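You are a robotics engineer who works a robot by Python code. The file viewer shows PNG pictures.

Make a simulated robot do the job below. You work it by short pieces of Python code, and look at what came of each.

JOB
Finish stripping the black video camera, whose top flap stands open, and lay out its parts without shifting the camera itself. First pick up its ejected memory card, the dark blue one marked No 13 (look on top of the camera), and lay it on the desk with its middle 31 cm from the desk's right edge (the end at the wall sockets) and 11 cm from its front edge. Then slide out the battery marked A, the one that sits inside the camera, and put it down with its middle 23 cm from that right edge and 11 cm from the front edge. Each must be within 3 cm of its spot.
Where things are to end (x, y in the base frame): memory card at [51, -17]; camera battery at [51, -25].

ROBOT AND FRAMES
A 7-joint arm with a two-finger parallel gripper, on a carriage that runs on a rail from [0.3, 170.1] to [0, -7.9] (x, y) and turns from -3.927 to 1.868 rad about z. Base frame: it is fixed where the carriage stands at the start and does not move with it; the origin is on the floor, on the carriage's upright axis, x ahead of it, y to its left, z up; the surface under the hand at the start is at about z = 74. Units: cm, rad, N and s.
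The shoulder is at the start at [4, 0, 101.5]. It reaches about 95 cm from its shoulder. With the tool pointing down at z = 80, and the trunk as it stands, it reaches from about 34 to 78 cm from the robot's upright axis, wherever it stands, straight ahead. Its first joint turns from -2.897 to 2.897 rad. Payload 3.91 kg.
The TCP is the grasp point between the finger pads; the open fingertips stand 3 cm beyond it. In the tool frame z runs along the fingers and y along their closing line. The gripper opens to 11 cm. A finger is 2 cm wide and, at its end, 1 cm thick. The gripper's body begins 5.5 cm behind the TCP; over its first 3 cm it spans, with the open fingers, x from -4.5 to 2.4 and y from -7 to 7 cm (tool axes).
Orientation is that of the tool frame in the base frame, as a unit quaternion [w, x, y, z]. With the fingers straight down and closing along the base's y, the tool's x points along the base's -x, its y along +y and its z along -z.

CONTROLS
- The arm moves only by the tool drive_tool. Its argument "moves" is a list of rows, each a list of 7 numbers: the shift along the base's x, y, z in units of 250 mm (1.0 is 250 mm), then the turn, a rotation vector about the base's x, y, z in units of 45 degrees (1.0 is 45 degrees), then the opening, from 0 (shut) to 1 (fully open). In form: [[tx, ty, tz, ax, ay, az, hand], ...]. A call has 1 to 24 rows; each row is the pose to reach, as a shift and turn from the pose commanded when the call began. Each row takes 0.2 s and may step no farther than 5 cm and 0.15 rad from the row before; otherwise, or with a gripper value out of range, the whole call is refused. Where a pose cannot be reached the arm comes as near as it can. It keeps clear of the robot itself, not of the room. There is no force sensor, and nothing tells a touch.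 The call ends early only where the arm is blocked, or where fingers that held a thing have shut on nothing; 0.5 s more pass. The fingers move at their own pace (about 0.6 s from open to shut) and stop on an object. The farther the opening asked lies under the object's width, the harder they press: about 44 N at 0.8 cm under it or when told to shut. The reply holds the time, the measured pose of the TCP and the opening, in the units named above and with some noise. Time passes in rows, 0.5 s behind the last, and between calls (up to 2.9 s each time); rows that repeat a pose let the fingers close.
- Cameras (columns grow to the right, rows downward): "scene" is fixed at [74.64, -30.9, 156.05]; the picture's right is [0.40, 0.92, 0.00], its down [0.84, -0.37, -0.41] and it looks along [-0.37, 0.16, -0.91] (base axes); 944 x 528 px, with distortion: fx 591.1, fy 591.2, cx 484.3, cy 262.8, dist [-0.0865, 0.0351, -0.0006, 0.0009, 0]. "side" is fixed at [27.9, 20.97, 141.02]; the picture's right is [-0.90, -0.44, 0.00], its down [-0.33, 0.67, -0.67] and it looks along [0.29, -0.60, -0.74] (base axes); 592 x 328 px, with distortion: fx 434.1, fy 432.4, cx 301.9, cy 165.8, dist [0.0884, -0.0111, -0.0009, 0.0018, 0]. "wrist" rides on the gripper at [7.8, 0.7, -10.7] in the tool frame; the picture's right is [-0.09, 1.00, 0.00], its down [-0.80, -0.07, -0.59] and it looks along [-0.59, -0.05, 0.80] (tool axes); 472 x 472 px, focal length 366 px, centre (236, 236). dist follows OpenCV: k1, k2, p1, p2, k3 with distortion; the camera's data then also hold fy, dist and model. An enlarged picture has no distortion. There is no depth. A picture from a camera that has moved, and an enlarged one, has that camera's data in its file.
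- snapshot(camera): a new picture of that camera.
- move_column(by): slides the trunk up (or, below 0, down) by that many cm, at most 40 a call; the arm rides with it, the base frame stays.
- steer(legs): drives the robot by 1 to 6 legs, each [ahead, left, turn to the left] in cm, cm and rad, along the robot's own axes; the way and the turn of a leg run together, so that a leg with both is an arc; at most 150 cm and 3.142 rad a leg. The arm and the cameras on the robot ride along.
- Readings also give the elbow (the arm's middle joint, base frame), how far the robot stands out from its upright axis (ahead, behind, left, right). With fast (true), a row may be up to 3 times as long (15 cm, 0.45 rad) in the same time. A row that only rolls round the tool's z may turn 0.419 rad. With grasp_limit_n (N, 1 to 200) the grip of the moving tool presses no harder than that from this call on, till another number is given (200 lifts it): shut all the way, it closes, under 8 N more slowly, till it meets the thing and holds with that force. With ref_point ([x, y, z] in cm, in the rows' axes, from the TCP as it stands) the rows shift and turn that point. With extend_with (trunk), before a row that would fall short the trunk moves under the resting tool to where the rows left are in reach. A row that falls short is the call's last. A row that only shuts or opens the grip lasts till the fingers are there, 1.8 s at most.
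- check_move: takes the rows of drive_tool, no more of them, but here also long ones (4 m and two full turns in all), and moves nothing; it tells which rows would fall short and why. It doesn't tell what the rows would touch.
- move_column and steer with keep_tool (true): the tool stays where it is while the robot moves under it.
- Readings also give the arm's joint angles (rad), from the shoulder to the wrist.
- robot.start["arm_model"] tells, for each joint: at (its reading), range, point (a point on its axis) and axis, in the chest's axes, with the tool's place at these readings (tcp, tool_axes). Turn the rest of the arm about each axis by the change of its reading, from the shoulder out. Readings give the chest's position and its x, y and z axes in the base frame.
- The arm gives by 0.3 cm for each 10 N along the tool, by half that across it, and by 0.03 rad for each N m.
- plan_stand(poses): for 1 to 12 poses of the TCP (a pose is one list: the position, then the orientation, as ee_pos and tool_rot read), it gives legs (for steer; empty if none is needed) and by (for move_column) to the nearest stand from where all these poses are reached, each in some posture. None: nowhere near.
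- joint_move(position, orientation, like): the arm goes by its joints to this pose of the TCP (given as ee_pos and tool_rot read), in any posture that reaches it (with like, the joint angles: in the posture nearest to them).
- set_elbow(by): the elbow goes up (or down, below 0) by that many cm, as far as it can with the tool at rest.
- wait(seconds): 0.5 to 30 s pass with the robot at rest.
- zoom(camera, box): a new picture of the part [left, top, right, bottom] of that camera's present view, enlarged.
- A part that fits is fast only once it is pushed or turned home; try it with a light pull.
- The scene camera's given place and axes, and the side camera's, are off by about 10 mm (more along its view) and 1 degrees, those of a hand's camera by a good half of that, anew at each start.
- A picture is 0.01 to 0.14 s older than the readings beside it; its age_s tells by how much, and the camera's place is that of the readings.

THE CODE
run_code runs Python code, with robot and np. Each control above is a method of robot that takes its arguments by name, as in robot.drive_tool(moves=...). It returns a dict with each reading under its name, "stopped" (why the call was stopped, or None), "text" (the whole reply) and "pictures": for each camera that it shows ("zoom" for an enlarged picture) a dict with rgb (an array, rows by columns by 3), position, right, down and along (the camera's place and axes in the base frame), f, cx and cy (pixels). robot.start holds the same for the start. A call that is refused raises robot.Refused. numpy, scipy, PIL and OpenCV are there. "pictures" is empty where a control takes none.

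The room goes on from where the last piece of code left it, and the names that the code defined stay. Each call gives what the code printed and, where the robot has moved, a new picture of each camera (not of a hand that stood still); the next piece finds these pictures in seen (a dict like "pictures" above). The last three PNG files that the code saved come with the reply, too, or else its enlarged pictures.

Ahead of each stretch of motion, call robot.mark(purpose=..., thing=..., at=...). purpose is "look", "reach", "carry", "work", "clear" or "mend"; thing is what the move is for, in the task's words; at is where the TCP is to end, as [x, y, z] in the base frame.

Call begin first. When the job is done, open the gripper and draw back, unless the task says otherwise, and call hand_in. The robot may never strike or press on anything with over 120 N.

Request:
begin()

```text
The code runs in /workdir/runs/start0.
time_s: 0.0
ee_pos: [45.84, -33.49, 93.51]
tool_rot: [0.0, 0.001, 1.0, 0.001]
opening: 10.99
joint angles: [0.581, 0.531, -0.124, 1.681, 0.079, 0.934, -0.735]
elbow: [22.3, -12.52, 132.48]
trunk travel left (down, up): [-46.0, 13.0]
robot x, y, heading: [0.14, -0.03, 0.002]
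stands out: [51.7, 20.9, 191.1, 40.4]
chest position: [-0.0, 0.01, 101.4]
chest axes: [[1.0, 0.0, 0.0], [0.0, 1.0, 0.0], [0.0, 0.0, 1.0]]
at 0 s; pictures: scene, wrist, side
```

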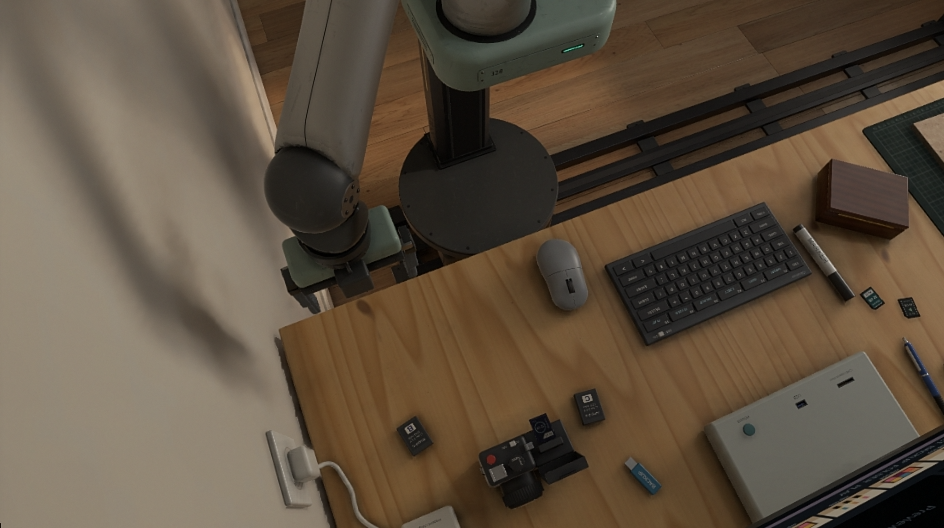

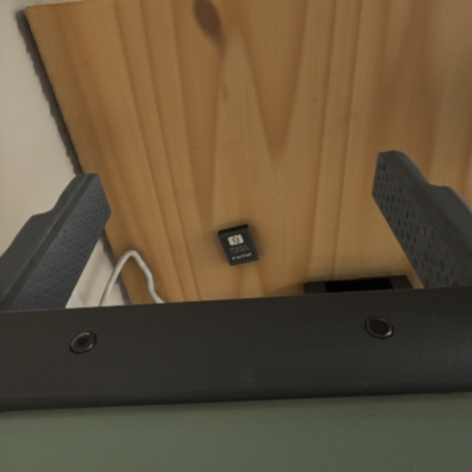

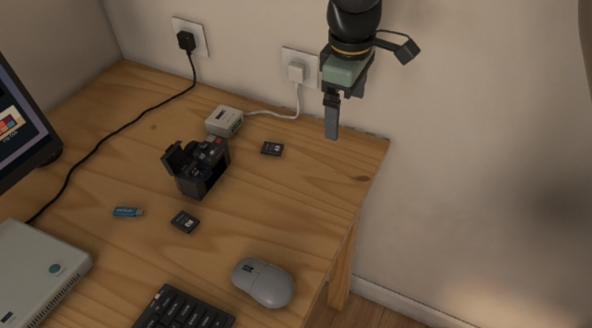

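```python
from PIL import Image
import cv2
print(robot.start.keys())
print(robot.start['arm_model'])
for k,p in robot.start['pictures'].items():
    print(k,{a:b for a,b in p.items() if a!='rgb'})
z1=robot.zoom(camera='scene',box=[465,395,605,520])
z2=robot.zoom(camera='side',box=[150,120,245,210])
for n,z in (('z1',z1),('z2',z2)):
    p=z['pictures']['zoom']; print({a:b for a,b in p.items() if a!='rgb'},p['rgb'].shape)
    Image.fromarray(p['rgb']).save(n+'.png')
```

```text
dict_keys(['stopped', 'text', 'time_s', 'ee_pos', 'tool_rot', 'opening', 'joint angles', 'elbow', 'trunk travel left (down, up)', 'robot x, y, heading', 'stands out', 'chest position', 'chest axes', 'pictures', 'arm_model'])
{'at': [0.58102, 0.53128, -0.12374, 1.68145, 0.07819, 0.93323, -0.73478], 'range': [[-2.86234, 2.86234], [-1.46608, 2.05949], [-2.56563, 2.56563], [0.03491, 2.56563], [-2.86234, 2.86234], [-2.00713, 2.00713], [-3.00197, 3.00197]], 'point': [[4.0, 0.0, -16.0], [4.0, 0.0, 0.0], [8.83, -3.17, 9.83], [22.54, -12.73, 30.86], [31.27, -20.22, 27.04], [45.88, -33.41, 12.48], [45.88, -33.41, 5.48]], 'axis': [[0.0, 0.0, -1.0], [0.5489, 0.8359, 0.0], [0.4234, -0.2781, 0.8622], [0.6337, 0.771, -0.0625], [0.5967, -0.5386, -0.5949], [0.6703, 0.7421, 0.0003], [0.0005, -0.0001, -1.0]], 'slides': [False, False, False, False, False, False, False], 'tcp': [45.89, -33.41, -8.02], 'tool_axes': [[-1.0, -0.0001, -0.0005], [-0.0001, 1.0, -0.0001], [0.0005, -0.0001, -1.0]]}
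scene {'position': array([ 74.64, -30.9 , 156.05]), 'right': array([0.4009, 0.9161, 0.    ]), 'down': array([ 0.8365, -0.3661, -0.4078]), 'along': array([-0.3736,  0.1635, -0.9131]), 'f': 591.1, 'cx': 484.3, 'cy': 262.8, 'fy': 591.2, 'dist': array([-0.0865,  0.0351, -0.0006,  0.0009,  0.    ]), 'model': 'radial', 'age_s': 0.086}
wrist {'position': array([ 38.21, -32.67, 104.28]), 'right': array([8.600e-02, 9.963e-01, 2.000e-04]), 'down': array([ 0.8007, -0.0692,  0.5951]), 'along': array([ 0.5929, -0.0511, -0.8036]), 'f': 365.9, 'cx': 236.0, 'cy': 236.0, 'age_s': 0.044}
side {'position': array([ 27.9 ,  20.97, 141.02]), 'right': array([-0.8979, -0.4403,  0.    ]), 'down': array([-0.3269,  0.6668, -0.6697]), 'along': array([ 0.2949, -0.6013, -0.7426]), 'f': 434.1, 'cx': 301.9, 'cy': 165.8, 'fy': 432.4, 'dist': array([ 0.0884, -0.0111, -0.0009,  0.0018,  0.    ]), 'model': 'radial', 'age_s': 0.101}
{'position': array([ 74.64, -30.9 , 156.05]), 'right': array([0.4009, 0.9161, 0.    ]), 'down': array([ 0.8365, -0.3661, -0.4078]), 'along': array([-0.3736,  0.1635, -0.9131]), 'f': 2389.9, 'cx': 263.3, 'cy': -537.1, 'age_s': 0.086} (523, 944, 3)
{'position': array([ 27.9 ,  20.97, 141.02]), 'right': array([-0.8979, -0.4403,  0.    ]), 'down': array([-0.3269,  0.6668, -0.6697]), 'along': array([ 0.2949, -0.6013, -0.7426]), 'f': 1580.5, 'cx': 673.5, 'cy': 166.8, 'age_s': 0.101} (328, 592, 3)
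at 0 s; pictures: z1.png, z2.png
```

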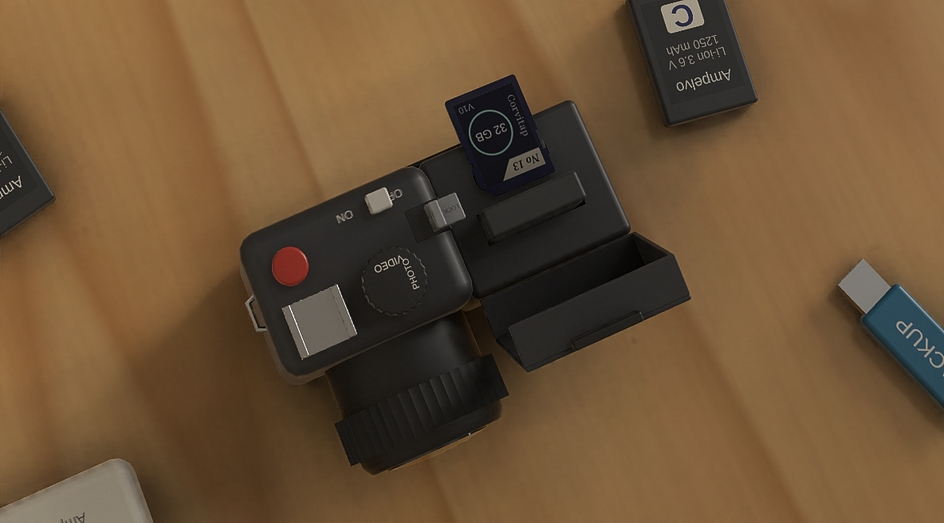

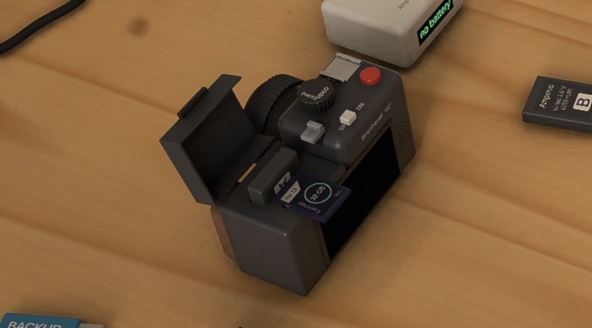

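```python
Z={}
def zz(n,cam,box,scale=1):
    z=robot.zoom(camera=cam,box=box); p=z['pictures']['zoom']; Z[n]=p
    print(n,p['f'],p['cx'],p['cy'],p['rgb'].shape)
    im=Image.fromarray(p['rgb'])
    a=np.array(im).astype(float)/255
    a=(np.clip(a*1.3,0,1)**0.7*255).astype(np.uint8)
    im=Image.fromarray(a)
    if scale!=1: im=im.resize((im.width*scale,im.height*scale),Image.BICUBIC)
    im.save(n+'.png')
zz('a','scene',[510,405,595,480])
zz('b','side',[165,135,230,200],2)
zz('c','side',[180,155,220,185],2)
```

```text
a 3994.7 5.6 -966.1 (523, 944, 3)
b 2188.9 819.6 155.5 (328, 592, 3)
c 4741.6 1404.1 117.8 (328, 592, 3)
at 0 s; pictures: a.png, b.png, c.png
```

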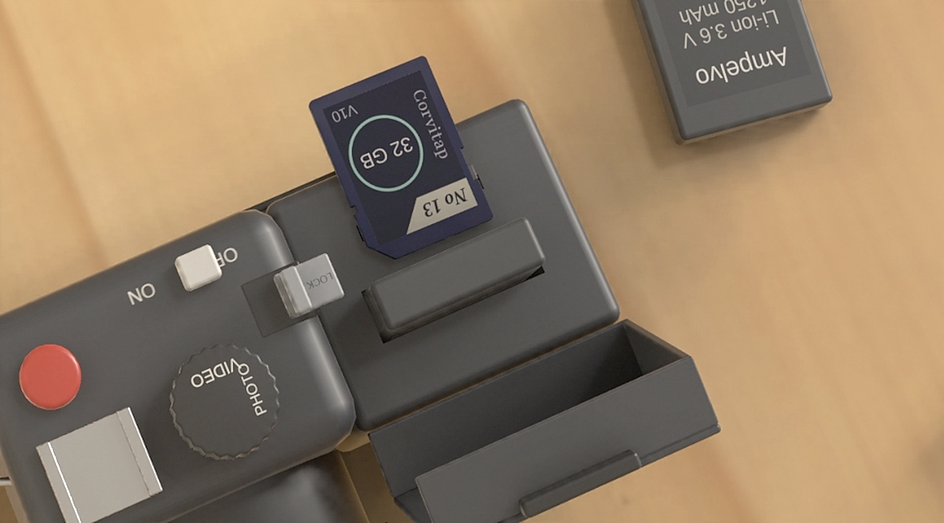

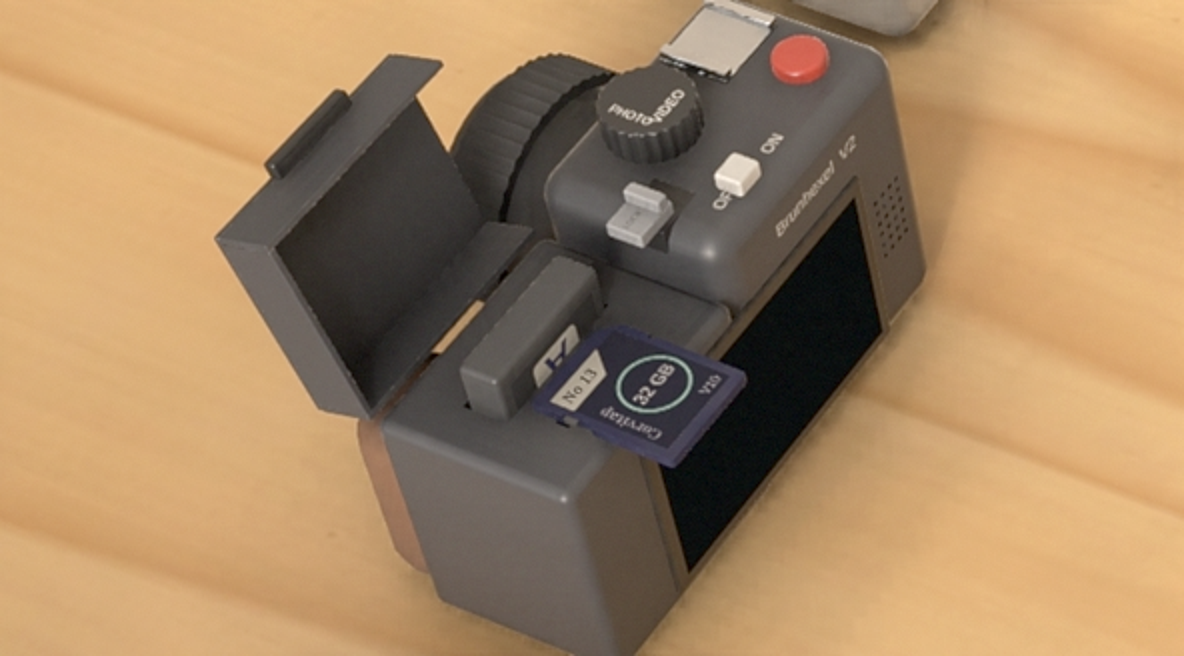

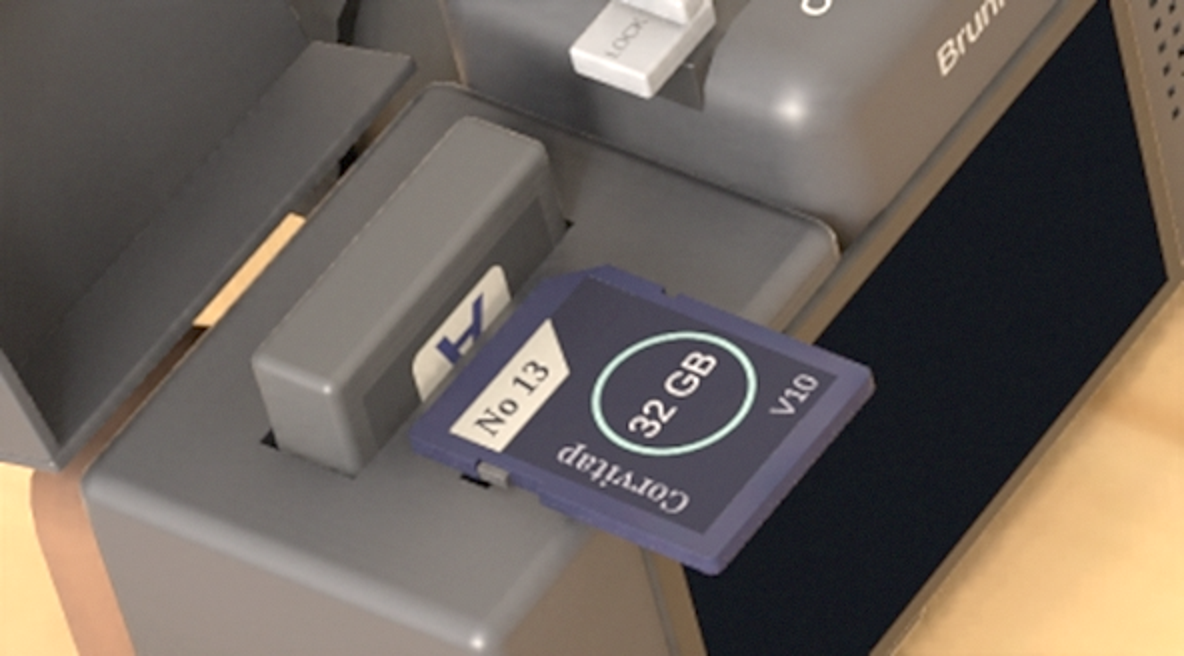

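```python
np.set_printoptions(precision=2,suppress=True,linewidth=150)
def ray(p,uv):
    u,v=uv
    if 'dist' in p:
        K=np.array([[p['f'],0,p['cx']],[0,p['fy'],p['cy']],[0,0,1]])
        x,y=cv2.undistortPoints(np.array([[[u,v]]],float),K,np.array(p['dist']))[0,0]
    else: x,y=(u-p['cx'])/p['f'],(v-p['cy'])/p['f']
    d=x*np.array(p['right'])+y*np.array(p['down'])+np.array(p['along'])
    return np.array(p['position'],float),d/np.linalg.norm(d)
def tri(*rs):
    A=sum(np.eye(3)-np.outer(d,d) for o,d in rs); b=sum((np.eye(3)-np.outer(d,d))@o for o,d in rs)
    X=np.linalg.solve(A,b)
    return X,[round(float(np.linalg.norm(np.cross(X-o,d))),2) for o,d in rs]
def onz(r,z):
    o,d=r; return o+d*(z-o[2])/d[2]
pts={'card_back_-y':((309,102),(874,368)),'card_back_+y':((425,55),(718,562)),'card_front_+y':((493,216),(411,428)),
'bat_back+y':((528,219),(328,388)),'bat_front+y':((545,260),(253,358)),'bat_front-y':((388,329),(468,117)),'bat_back-y':((370,283),(541,143)),
'lock_back':((327,254),(648,78)),'lock_front':((343,292),(571,48))}
for k,(a,c) in pts.items():
    print(k,tri(ray(Z['a'],a),ray(Z['c'],np.array(c)/2)))
zz('d','scene',[265,215,430,345])
zz('e','side',[305,80,400,160],2)
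Image.fromarray(robot.start['pictures']['wrist']['rgb']).resize((944,944),Image.BICUBIC).save('w.png')
```

```text
card_back_-y (array([ 66.13, -20.41,  79.65]), [0.57, 0.57])
card_back_+y (array([ 66.18, -18.04,  79.53]), [0.53, 0.53])
card_front_+y (array([ 69.35, -18.14,  79.55]), [0.58, 0.58])
bat_back+y (array([ 69.71, -17.7 ,  80.33]), [0.58, 0.58])
bat_front+y (array([ 70.49, -17.73,  80.3 ]), [0.59, 0.59])
bat_front-y (array([ 70.46, -20.86,  80.32]), [0.63, 0.63])
bat_back-y (array([ 69.62, -20.82,  80.44]), [0.64, 0.64])
lock_back (array([ 68.86, -21.43,  81.03]), [0.59, 0.59])
lock_front (array([ 69.61, -21.42,  81.07]), [0.63, 0.63])
d 2346.0 1021.3 191.7 (523, 944, 3)
e 1781.1 89.5 351.9 (328, 592, 3)
at 0 s; pictures: d.png, e.png, w.png
```

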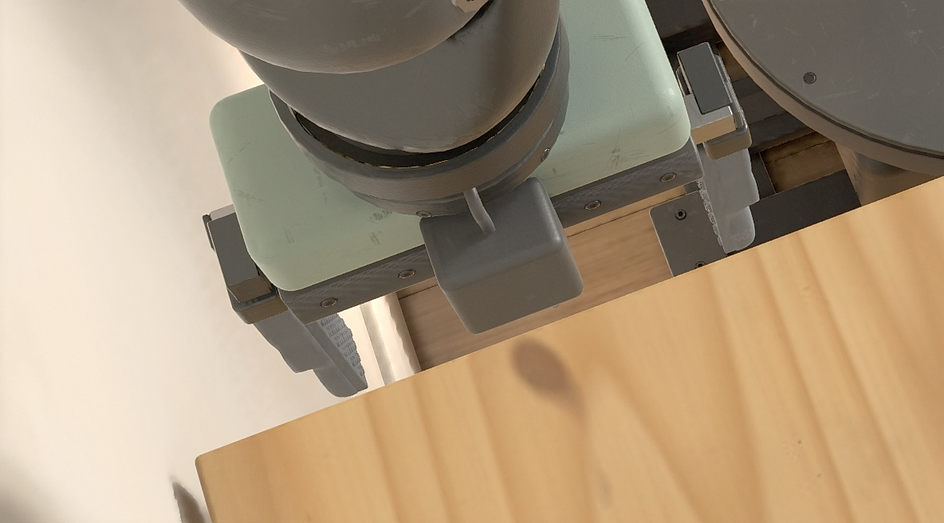

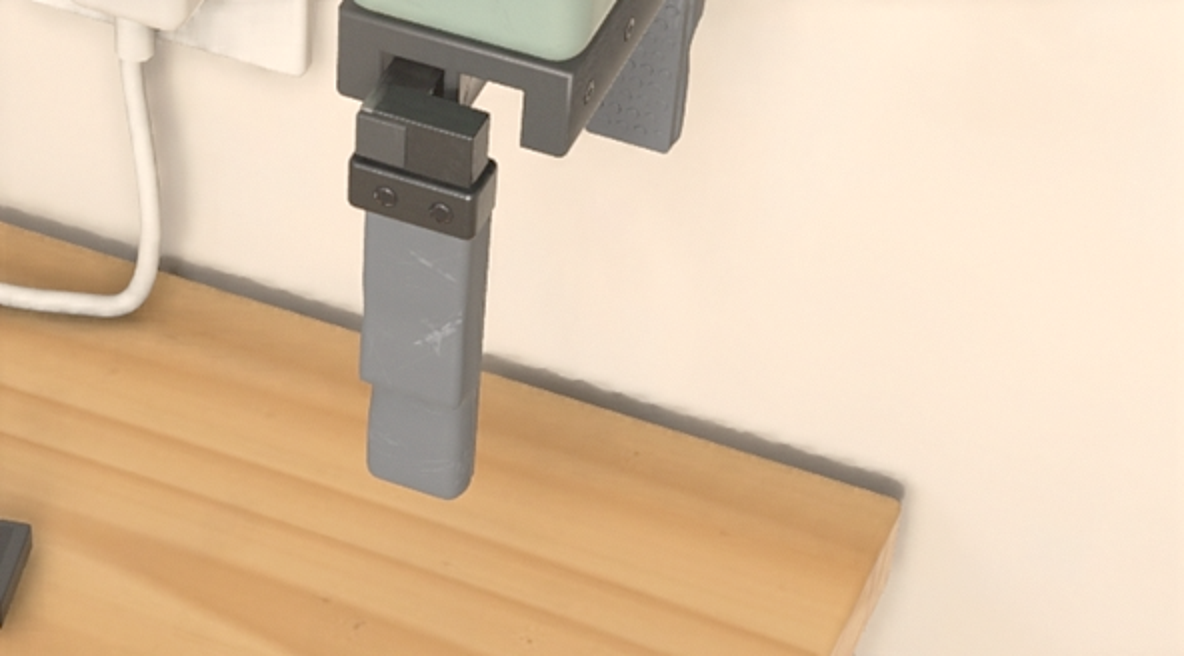

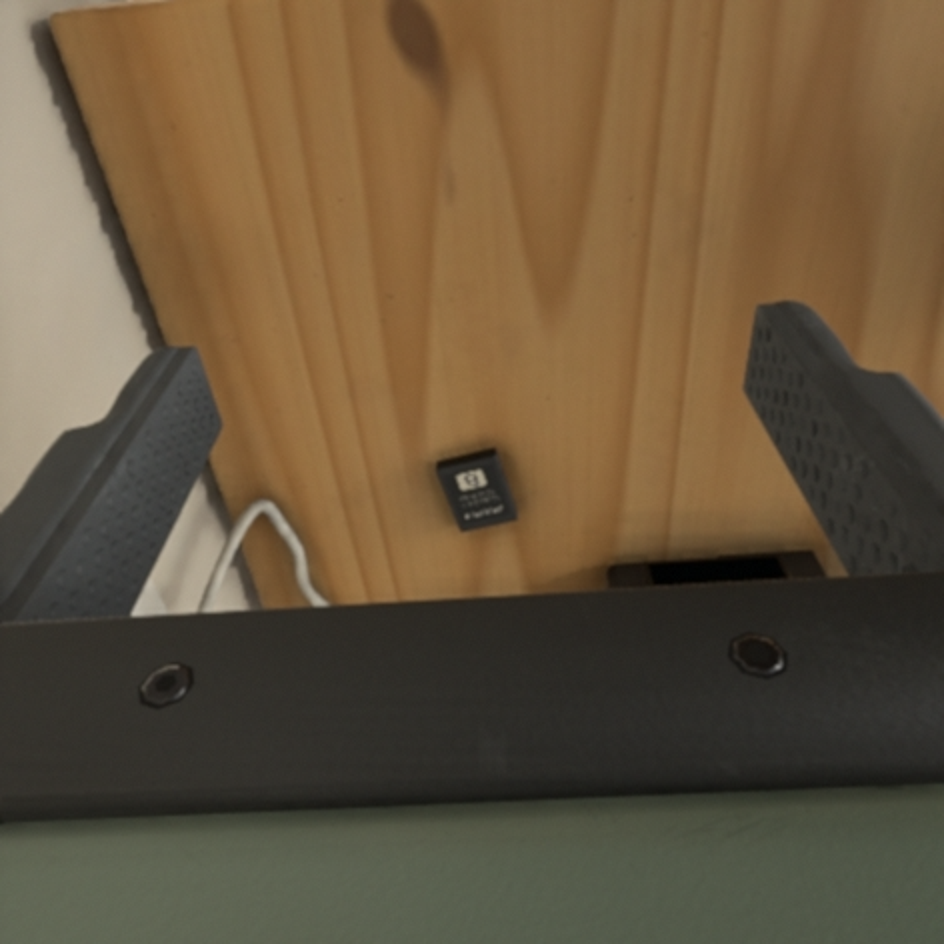

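```python
zz('sB','scene',[375,410,455,462])
zz('dB','side',[245,132,300,165],2)
zz('wB','wrist',[180,130,300,280],2)
```

```text
sB 5748.0 1154.3 -1439.7 (523, 944, 3)
dB 4303.2 587.3 336.0 (328, 592, 3)
wB 1151.4 223.4 333.5 (472, 472, 3)
at 0 s; pictures: sB.png, dB.png, wB.png
```

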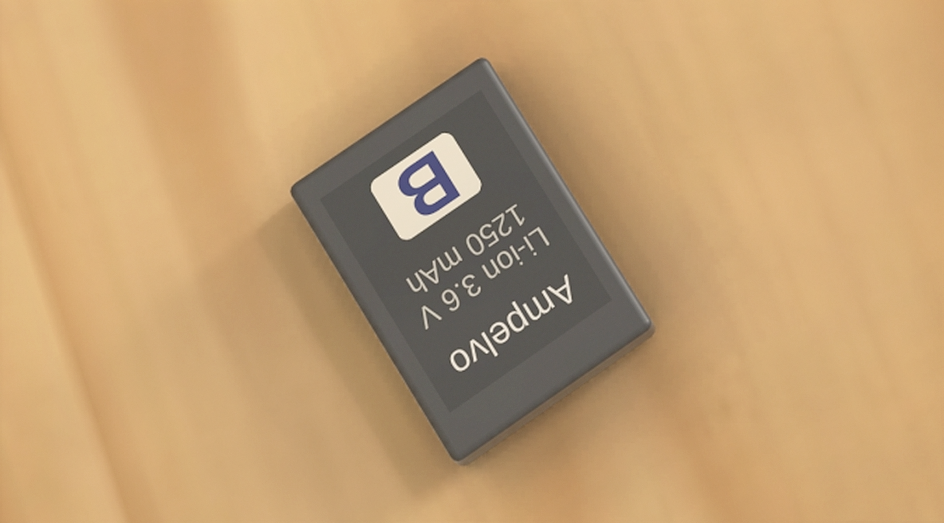

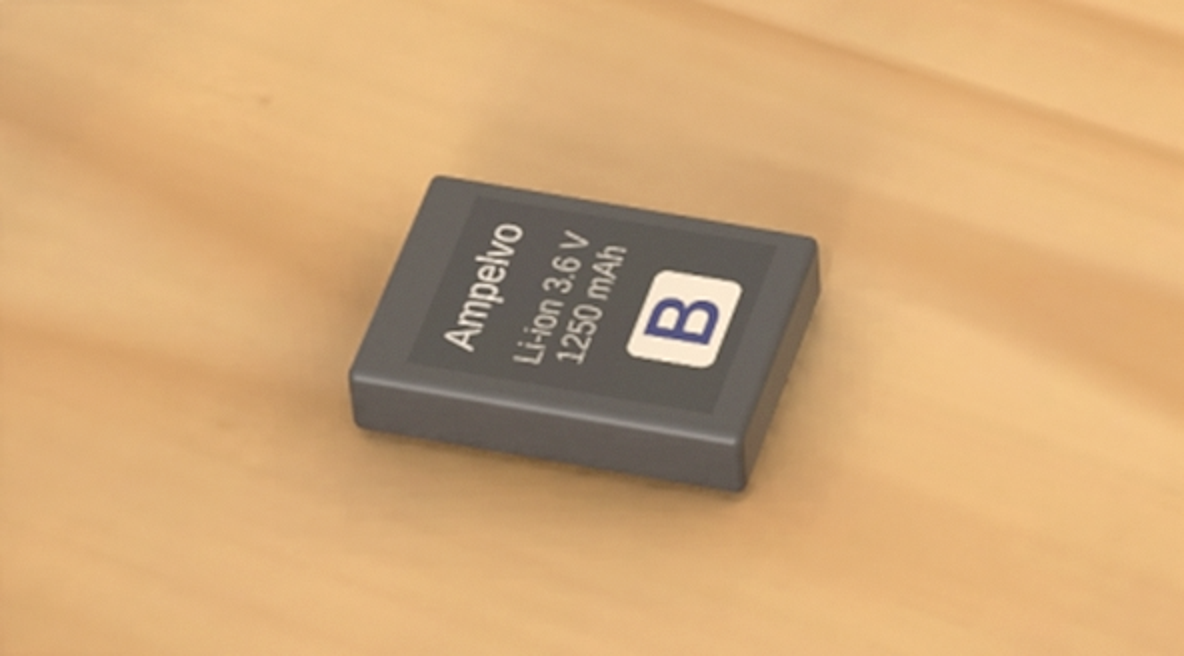

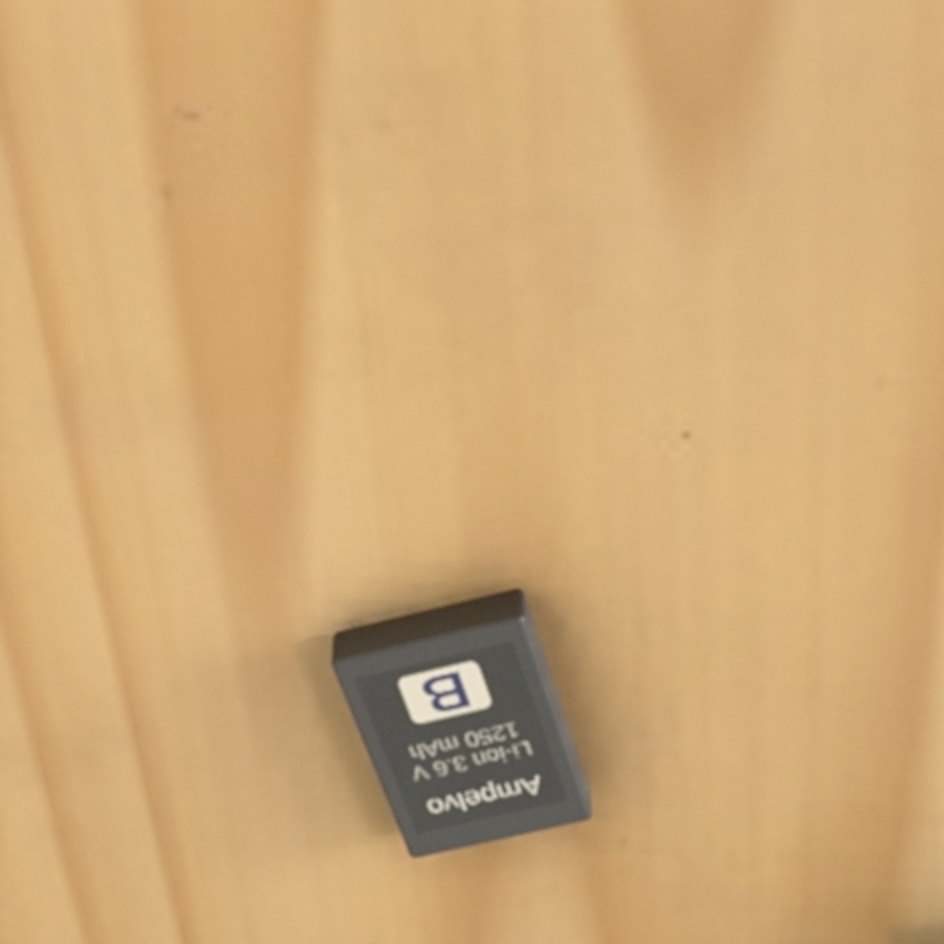

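```python
zz('wL','wrist',[20,150,130,260],2)
zz('wR','wrist',[355,135,465,245],2)
zz('wC','wrist',[0,0,120,120],2)
```

```text
wL 1570.1 926.8 369.0 (472, 472, 3)
wR 1570.1 -510.6 433.4 (472, 472, 3)
wC 1439.2 928.3 928.3 (472, 472, 3)
at 0 s; pictures: wL.png, wR.png, wC.png
```

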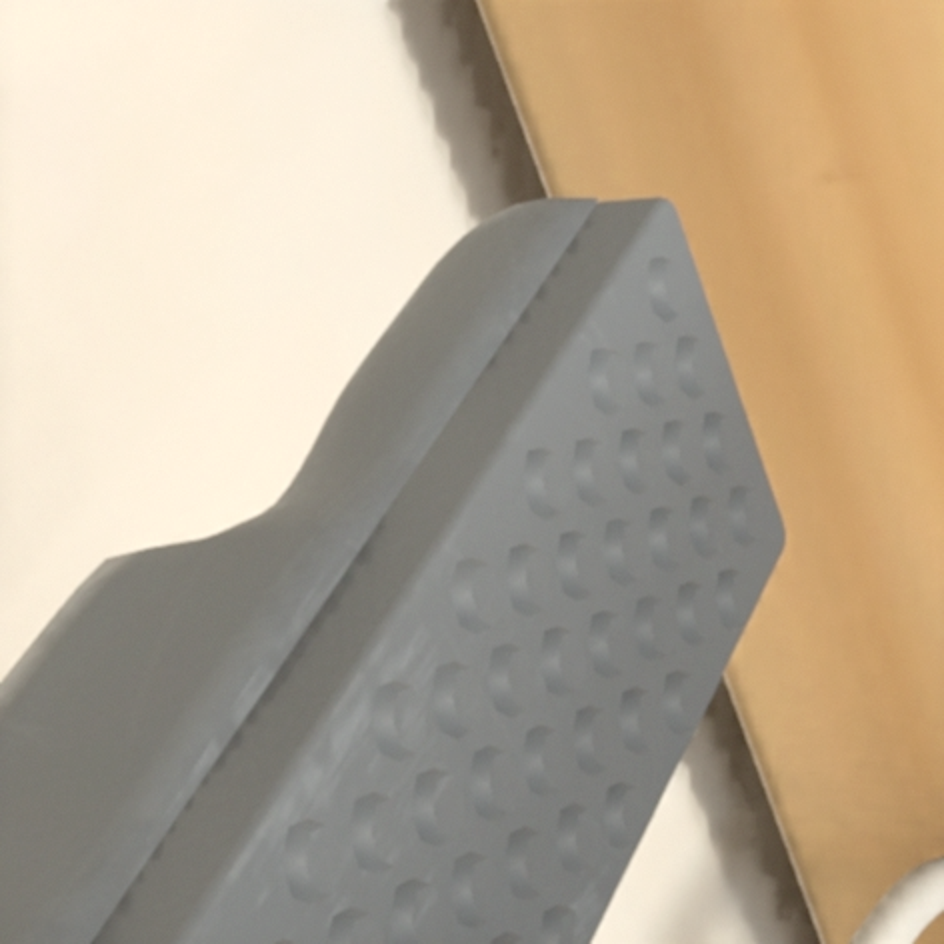

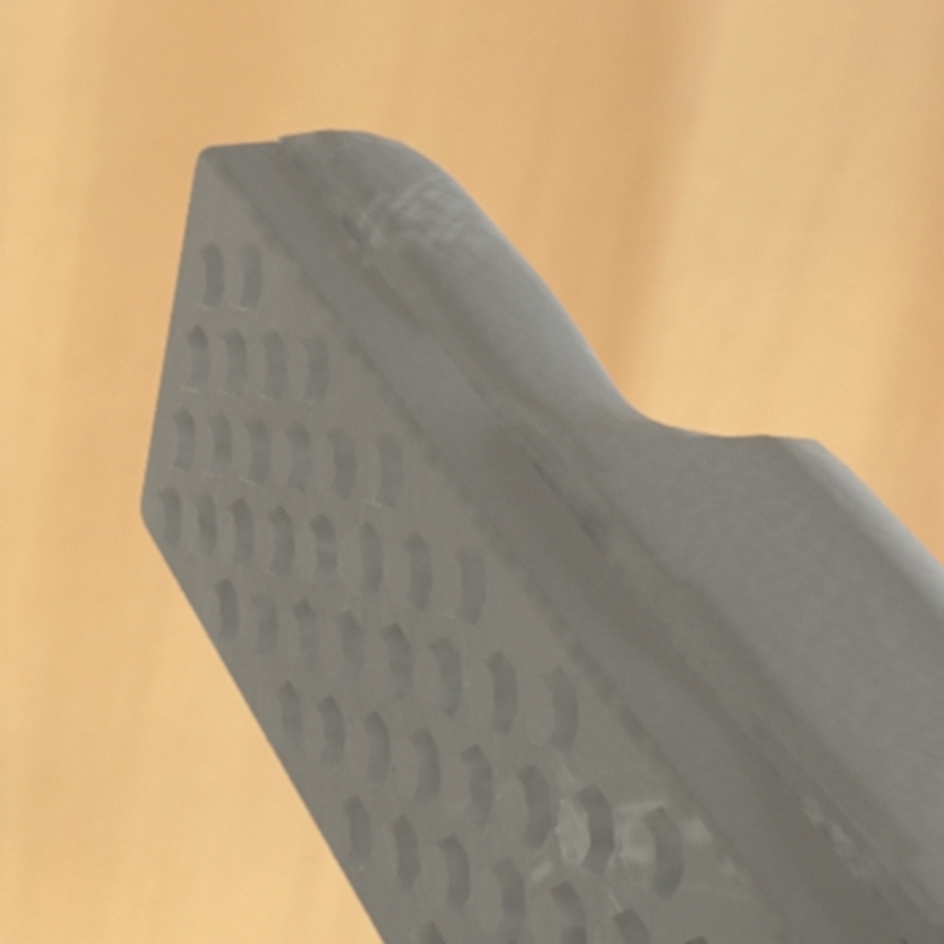

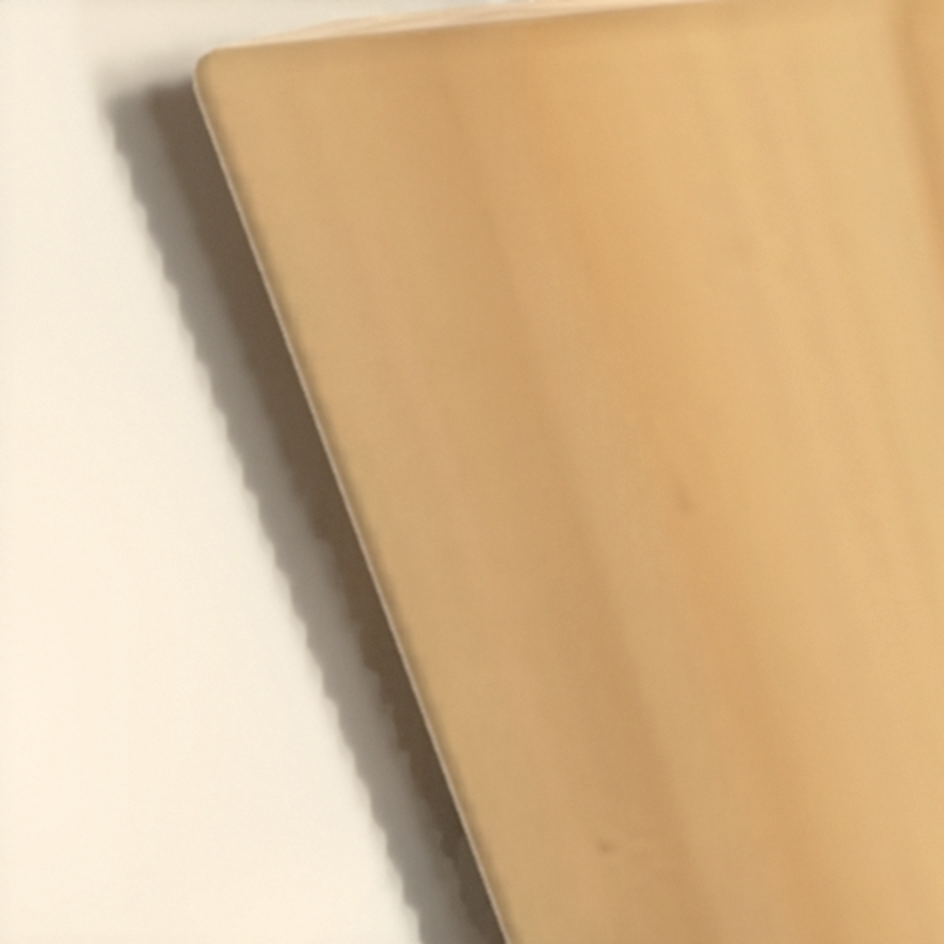

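```python
zz('sC','scene',[560,380,680,500])
zz('dC','side',[105,190,210,245],2)
zz('sF','scene',[285,262,425,322])
rs=[robot.snapshot(camera='wrist') for i in range(6)]
for r in rs: print(r.get('ee_pos'),r.get('tool_rot'),r.get('opening'),r['pictures']['wrist']['position'],r['pictures']['wrist']['along'].tolist())
```

```text
sC 2479.4 -106.6 -494.1 (523, 944, 3)
dC 2506.3 1119.7 -133.6 (328, 592, 3)
sF 3922.7 1338.2 65.1 (523, 944, 3)
None None None [ 38.21 -32.67 104.28] [0.5929, -0.0511, -0.8036]
None None None [ 38.21 -32.67 104.28] [0.5929, -0.0511, -0.8036]
None None None [ 38.21 -32.67 104.28] [0.5929, -0.0511, -0.8036]
None None None [ 38.21 -32.67 104.28] [0.5929, -0.0511, -0.8036]
None None None [ 38.21 -32.67 104.28] [0.5929, -0.0511, -0.8036]
None None None [ 38.21 -32.67 104.28] [0.5929, -0.0511, -0.8036]
at 0 s; pictures: sC.png, dC.png, sF.png
```

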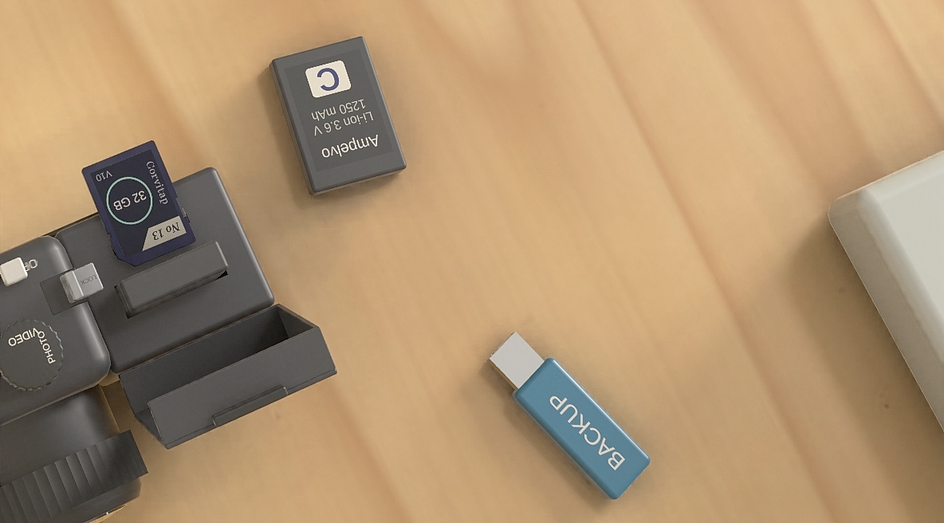

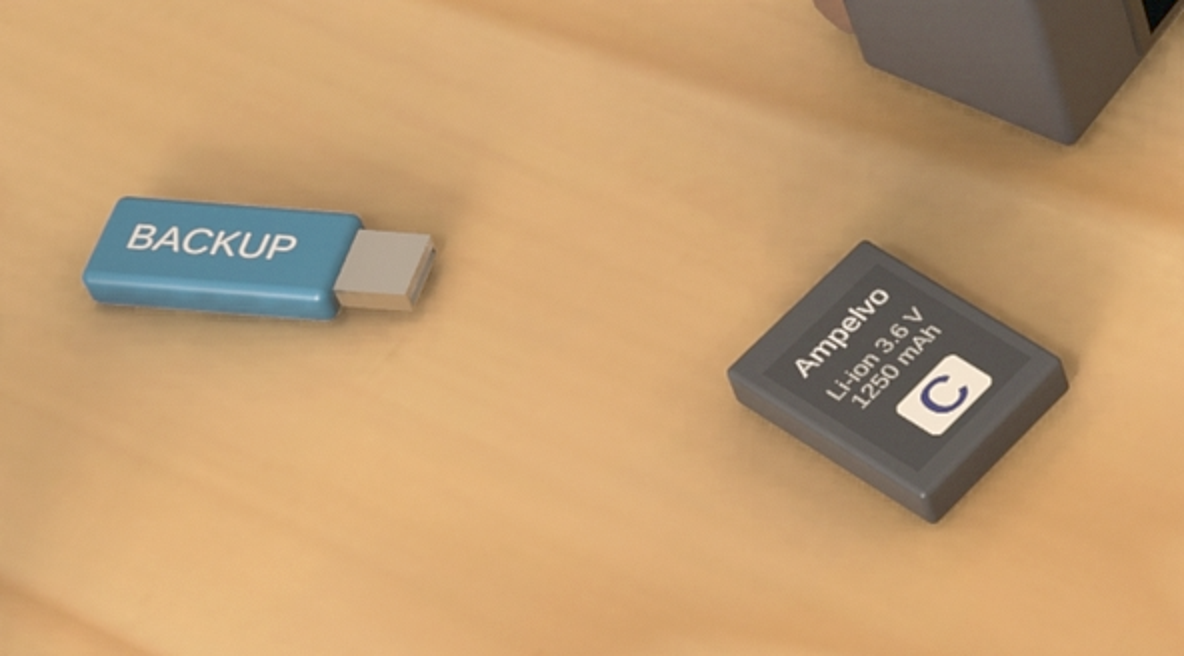

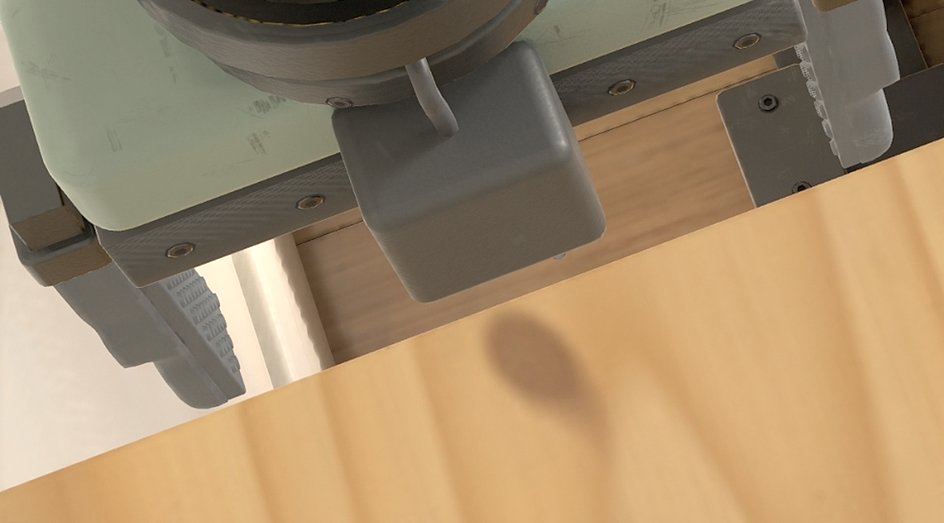

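```python
from scipy.spatial.transform import Rotation as Rot
from scipy.optimize import least_squares
def q2R(q): return Rot.from_quat([q[1],q[2],q[3],q[0]]).as_matrix()
CAM={'a':'scene','d':'scene','sB':'scene','sC':'scene','sF':'scene','b':'side','c':'side','e':'side','dB':'side','dC':'side','wB':'wrist','wL':'wrist','wR':'wrist','wC':'wrist'}
for k in ('scene','side','wrist'):
    Z['0'+k]=robot.start['pictures'][k]; CAM['0'+k]=k
OBS=[] # (pic,name,uv,sigma)
def ob(pic,name,uv,s=1,sig=1.5): OBS.append((pic,name,(np.array(uv,float)+0.5)/s-0.5,sig))
for k,(a,c) in pts.items():
    sg=2.5 if k.startswith('bat') else 1.5
    ob('a',k,a,1,sg); ob('c',k,c,2,sg)
ob('a','ring',(386,153)); ob('c','ring',(674,393),2)
ob('a','red',(50,375)); ob('b','red',(800,57),2)
ob('sB','B',(426,186)); ob('dB','B',(684,319),2); ob('wB','B',(445,692),2,0.7)
ob('sB','Bo',(461,360)); ob('dB','Bo',(508,235),2); ob('wB','Bo',(436,806),2,0.7)
ob('sC','C',(328,79)); ob('dC','C',(944,394),2)
ob('sC','usb1',(515,332)); ob('dC','usb1',(406,294),2)
ob('sC','usb2',(489,359)); ob('dC','usb2',(431,234),2)
ob('d','corner',(194,457),1,2); ob('e','corner',(902,499),2,2); ob('wC','corner',(188,54),2,3)
ob('sF','knot',(531,360),1,5); ob('0wrist','knot',(413,33),2,2); ob('0side','knot',(360,179),1,1.5)
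FIX={}
def fingers(tag,r):
    R=q2R(r['tool_rot']); t=np.array(r['ee_pos']); h=r['opening']/2
    for n,v in (('Ln',(1,-h,3)),('Lf',(-1,-h,3)),('Rn',(1,h,3)),('Rf',(-1,h,3))): FIX[tag+n]=t+R@np.array(v)
fingers('0',robot.start)
ob('wL','0Ln',(672,193),2,4); ob('wL','0Lf',(788,538),2,4); ob('wR','0Rn',(200,145),2,4); ob('wR','0Rf',(139,513),2,4)
ob('e','0Ln',(670,155),2,2); ob('sF','0Lf',(229,402),1,5); ob('sF','0Rf',(842,168),1,5)
CI={'scene':0,'side':1,'wrist':2}
def corr(pic,c):
    p=dict(Z[pic]) if isinstance(pic,str) else dict(pic[0]); cam=CAM[pic] if isinstance(pic,str) else pic[1]
    d=c[CI[cam]]
    R=np.array([p['right'],p['down'],p['along']]).T
    R2=R@Rot.from_rotvec(d[3:]).as_matrix()
    p['position']=np.array(p['position'])+R@d[:3]; p['right'],p['down'],p['along']=R2.T
    return p
def proj(p,X):
    v=np.array([p['right'],p['down'],p['along']])@(np.array(X)-p['position']); x,y=v[0]/v[2],v[1]/v[2]
    if 'dist' in p:
        k1,k2,p1,p2,k3=p['dist']; r2=x*x+y*y; f=1+k1*r2+k2*r2*r2
        x,y=x*f+2*p1*x*y+p2*(r2+2*x*x),y*f+p1*(r2+2*y*y)+2*p2*x*y
    return np.array([p['f']*x+p['cx'],p.get('fy',p['f'])*y+p['cy']])
def extra(P):
    return [(P['corner'][2]-74)/0.4,(P['corner'][0]-40)/0.4,(P['corner'][1]+48)/0.4,(P['knot'][2]-P['corner'][2])/0.1,(P['B'][2]-P['C'][2])/0.02,(P['B'][2]-P['Bo'][2])/0.02,(P['B'][2]-P['knot'][2]-1.0)/0.1]
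def ba(verbose=True):
    global C,P
    names=sorted({o[1] for o in OBS if o[1] not in FIX})
    X0=[tri(*[ray(Z[o[0]],o[2]) for o in OBS if o[1]==n])[0] for n in names]
    def unp(x): return x[:18].reshape(3,6),{**dict(zip(names,x[18:].reshape(-1,3))),**FIX}
    def f(x):
        c,P=unp(x); pc={k:corr(k,c) for k in {o[0] for o in OBS}}
        r=[(proj(pc[o[0]],P[o[1]])-o[2])/o[3] for o in OBS]
        s=np.array([[.7,.7,1.2,.012,.012,.012]]*2+[[.4,.4,.6,.007,.007,.007]])
        return np.concatenate(r+[(c/s).ravel(),extra(P)])
    s=least_squares(f,np.concatenate([np.zeros(18),np.ravel(X0)]),loss='soft_l1',x_scale='jac')
    C,P=unp(s.x); sd=np.sqrt(np.diag(np.linalg.inv(s.jac.T@s.jac)))[18:].reshape(-1,3)
    print(C[:,:3],np.degrees(C[:,3:]),s.cost)
    for n,e in zip(names,sd): print(n,P[n],e)
    for o,r in zip(OBS,s.fun[:2*len(OBS)].reshape(-1,2)):
        if np.abs(r).max()>1.5: print('res',o[0],o[1],r)
ba()
```

```text
[[ 0.57 -0.17  0.89]
 [-0.11  0.05  1.  ]
 [-0.24  0.02  0.71]] [[-0.48 -0.16 -0.72]
 [-0.08  0.33  0.86]
 [-0.27  0.1  -0.06]] 12.398820069933008
B [ 60.51 -34.8   75.01] [0.16 0.11 0.23]
Bo [ 62.82 -35.15  75.01] [0.18 0.11 0.23]
C [ 66.11 -11.28  75.01] [0.24 0.21 0.23]
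bat_back+y [ 69.61 -17.68  80.51] [0.24 0.18 0.2 ]
bat_back-y [ 69.53 -20.76  80.54] [0.23 0.16 0.2 ]
bat_front+y [ 70.37 -17.71  80.5 ] [0.24 0.18 0.21]
bat_front-y [ 70.35 -20.81  80.45] [0.24 0.16 0.21]
card_back_+y [ 66.14 -18.02  79.62] [0.21 0.16 0.2 ]
card_back_-y [ 66.09 -20.36  79.68] [0.21 0.15 0.2 ]
card_front_+y [ 69.26 -18.12  79.71] [0.23 0.17 0.2 ]
corner [ 39.85 -47.68  74.08] [0.11 0.17 0.24]
knot [ 41.46 -35.19  74.05] [0.13 0.13 0.24]
lock_back [ 68.78 -21.37  81.1 ] [0.22 0.15 0.19]
lock_front [ 69.51 -21.36  81.16] [0.23 0.16 0.19]
red [ 68.75 -26.73  81.02] [0.21 0.13 0.2 ]
ring [ 67.49 -19.43  79.66] [0.22 0.16 0.2 ]
usb1 [75.27 -9.39 74.67] [0.31 0.25 0.27]
usb2 [ 75.66 -10.51  74.68] [0.31 0.25 0.27]
res 0side knot [ 2.14 -0.06]
res sF 0Lf [ 2.91 -0.74]
at 0 s; pictures: none, as the robot has not moved
```

```python
def cr(pic,uv,s=1): return ray(corr(pic,C),(np.array(uv,float)+.5)/s-.5)
for n,a,b in [('flap top -y free',(415,478),(443,62)),('flap top +y free',(692,360),(272,247)),('flap top +y plate',(720,429),(216,239)),('flap hinge +y',(626,320),(369,417)),('flap hinge -y',(369,434),(532,229)),('body back +y',(522,104),(566,497))]:
    print(n,tri(cr('a',a),cr('b',b,2)))
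for n,uv in [('back edge',(460,121)),('back edge',(330,174)),('back -y corner',(268,207)),('raised edge',(296,262)),('raised edge',(350,400)),('front edge',(610,324)),('front edge',(372,430)),('slot f-y',(384,343)),('slot f+y',(545,271)),('slot b-y',(361,293))]:
    print(n,onz(cr('a',uv),79.45),onz(cr('a',uv),80.7))
for n,uv in [('slot b+y',(356,478)),('slot f+y',(260,440)),('slot b-y',(574,224)),('raised foot',(700,172)),('raised foot',(500,102)),('cardslot',(460,480))]:
    print(n,onz(cr('c',uv,2),79.45))
print([onz(cr('sB',u),75.0) for u in [(288,188),(487,55),(655,325),(456,463)]])

cmd={'p':np.array([45.89,-33.45,93.45]),'R':Rot.from_matrix(q2R(robot.start['tool_rot'])),'g':1.0}
R0=Rot.from_matrix(np.diag([-1.,1,-1]))
def rows_for(way):
    return [list((np.array(p)-cmd['p'])/25)+list((R*cmd['R'].inv()).as_rotvec()/(np.pi/4))+[g] for p,R,g in way]
def yaw(d): return Rot.from_euler('z',d,degrees=True)*R0
for s in (90,-90):
    print(robot.check_move(moves=rows_for([([66.5,-19.2,88],R0,.4),([66.5,-19.2,82.4],R0,.4),([51,-17,84],R0,.4),([50,-17,77],R0,.4),([55,-17,88],R0,.4),([70,-19.2,89],yaw(s),.4),([70,-19.2,82.5],yaw(s),.4),([70,-19.2,89],yaw(s),.4),([51,-25,80],yaw(s),.4)]))['text'])
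```

```text
flap top -y free (array([ 72.89, -21.8 ,  83.59]), [0.02, 0.02])
flap top +y free (array([ 72.96, -16.66,  83.56]), [0.05, 0.05])
flap top +y plate (array([ 74.18, -16.63,  83.26]), [0.0, 0.0])
flap hinge +y (array([ 71.85, -16.64,  79.53]), [0.02, 0.02])
flap hinge -y (array([ 71.81, -21.77,  79.61]), [0.03, 0.03])
body back +y (array([ 67.63, -16.68,  79.34]), [0.0, 0.0])
back edge [ 67.47 -17.9   79.45] [ 67.58 -18.1   80.7 ]
back edge [ 67.4  -20.51  79.45] [ 67.51 -20.67  80.7 ]
back -y corner [ 67.49 -21.81  79.45] [ 67.6  -21.95  80.7 ]
raised edge [ 68.57 -21.74  79.45] [ 68.67 -21.88  80.7 ]
raised edge [ 71.13 -21.84  79.45] [ 71.19 -21.98  80.7 ]
front edge [ 71.78 -16.94  79.45] [ 71.82 -17.15  80.7 ]
front edge [ 71.75 -21.69  79.45] [ 71.79 -21.83  80.7 ]
slot f-y [ 70.48 -20.86  79.45] [ 70.55 -21.01  80.7 ]
slot f+y [ 70.49 -17.62  79.45] [ 70.55 -17.82  80.7 ]
slot b-y [ 69.53 -20.88  79.45] [ 69.61 -21.03  80.7 ]
slot b+y [ 69.53 -17.62  79.45]
slot f+y [ 70.52 -17.63  79.45]
slot b-y [ 69.51 -20.82  79.45]
raised foot [ 68.86 -21.8   79.45]
raised foot [ 70.92 -21.75  79.45]
cardslot [ 68.72 -17.98  79.45]
[array([ 59.8 , -36.53,  75.  ]), array([ 59.19, -33.44,  75.  ]), array([ 63.41, -32.59,  75.  ]), array([ 64.03, -35.66,  75.  ])]
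every row is in reach
every row is in reach
at 0 s; pictures: scene, wrist, side
```

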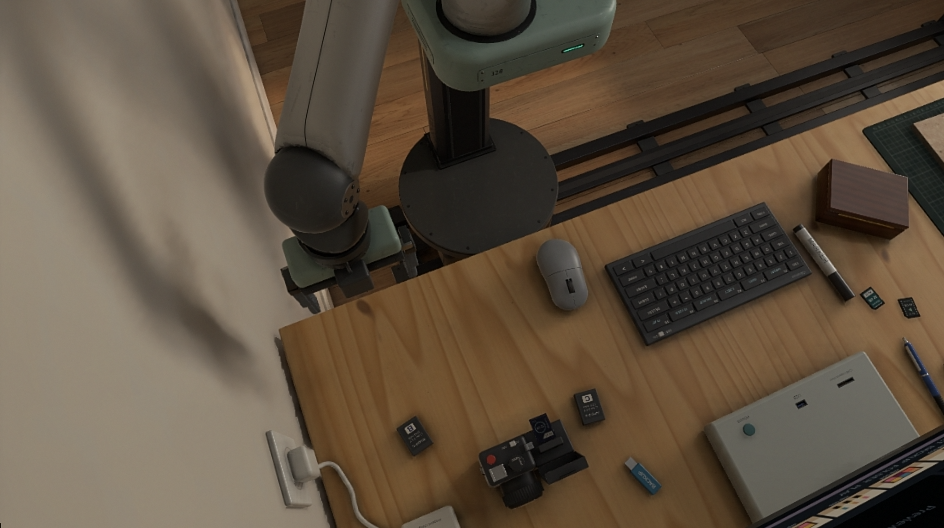

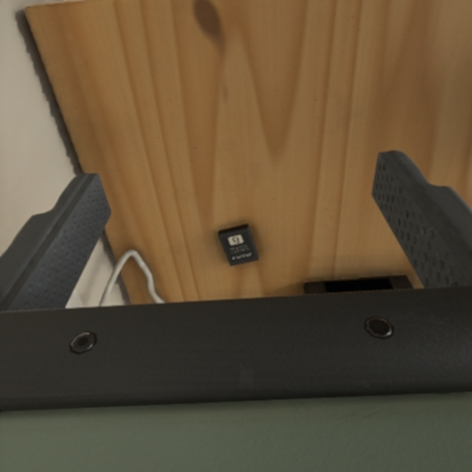

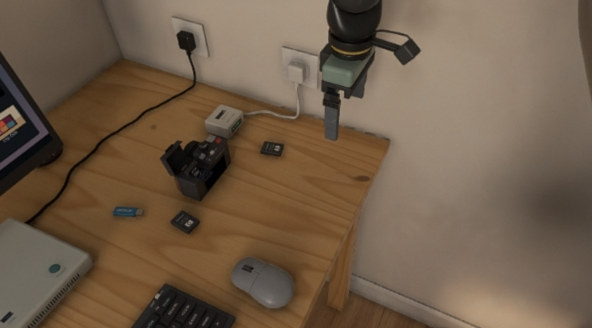

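```python
from scipy.spatial.transform import Slerp
from math import comb
def ease(n):
    t=np.arange(1,n+1)/n; return t*t*(3-2*t)
def bez(ps,s):
    n=len(ps)-1; return sum(comb(n,i)*s**i*(1-s)**(n-i)*np.array(p,float) for i,p in enumerate(ps))
def path(to,R=None,g=None,n=8,via=(),frm=None):
    p0,Ra,g0=frm if frm else (cmd['p'],cmd['R'],cmd['g'])
    R=Ra if R is None else R; g=g0 if g is None else g
    sl=Slerp([0,1],Rot.concatenate([Ra,R]))
    return [(bez([p0,*via,to],s),sl(s),float(g0+(g-g0)*s)) for s in ease(n)]
def run(way,**kw):
    global last
    r=robot.drive_tool(moves=[[float(v) for v in row] for row in rows_for(way)],**kw)
    cmd['p'],cmd['R'],cmd['g']=np.array(way[-1][0],float),way[-1][1],way[-1][2]
    last=r
    print('stopped',r['stopped'],'cmd',cmd['p'],'ee',r['ee_pos'],'rot err deg',np.degrees((Rot.from_matrix(q2R(r['tool_rot']))*cmd['R'].inv()).as_rotvec()),'open',r['opening'],'j',r['joint angles'])
    return r
robot.mark(purpose='reach',thing='memory card No 13',at=[66.2,-19.2,82.4])
r1=run(path([66.0,-19.2,84.8],yaw(-1.5),3.5/11,n=11,via=[[65,-19.9,92]]))
def z2(n,cam,box,s=1): zz(n,cam,box,s); CAM[n]=cam
z2('w1','wrist',[140,130,340,330],2)
z2('s1','side',[175,135,235,190],2)
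```

```text
stopped None cmd [ 66.  -19.2  84.8] ee [66.01, -19.15, 84.89] rot err deg [ 0.11 -0.   -0.1 ] open 3.42 j [0.255, 0.923, -0.082, 1.215, 0.08, 1.007, -0.321]
w1 863.5 226.6 250.2 (472, 472, 3)
s1 2585.7 870.4 183.7 (328, 592, 3)
at 3 s; pictures: scene, wrist, side, w1.png, s1.png
```

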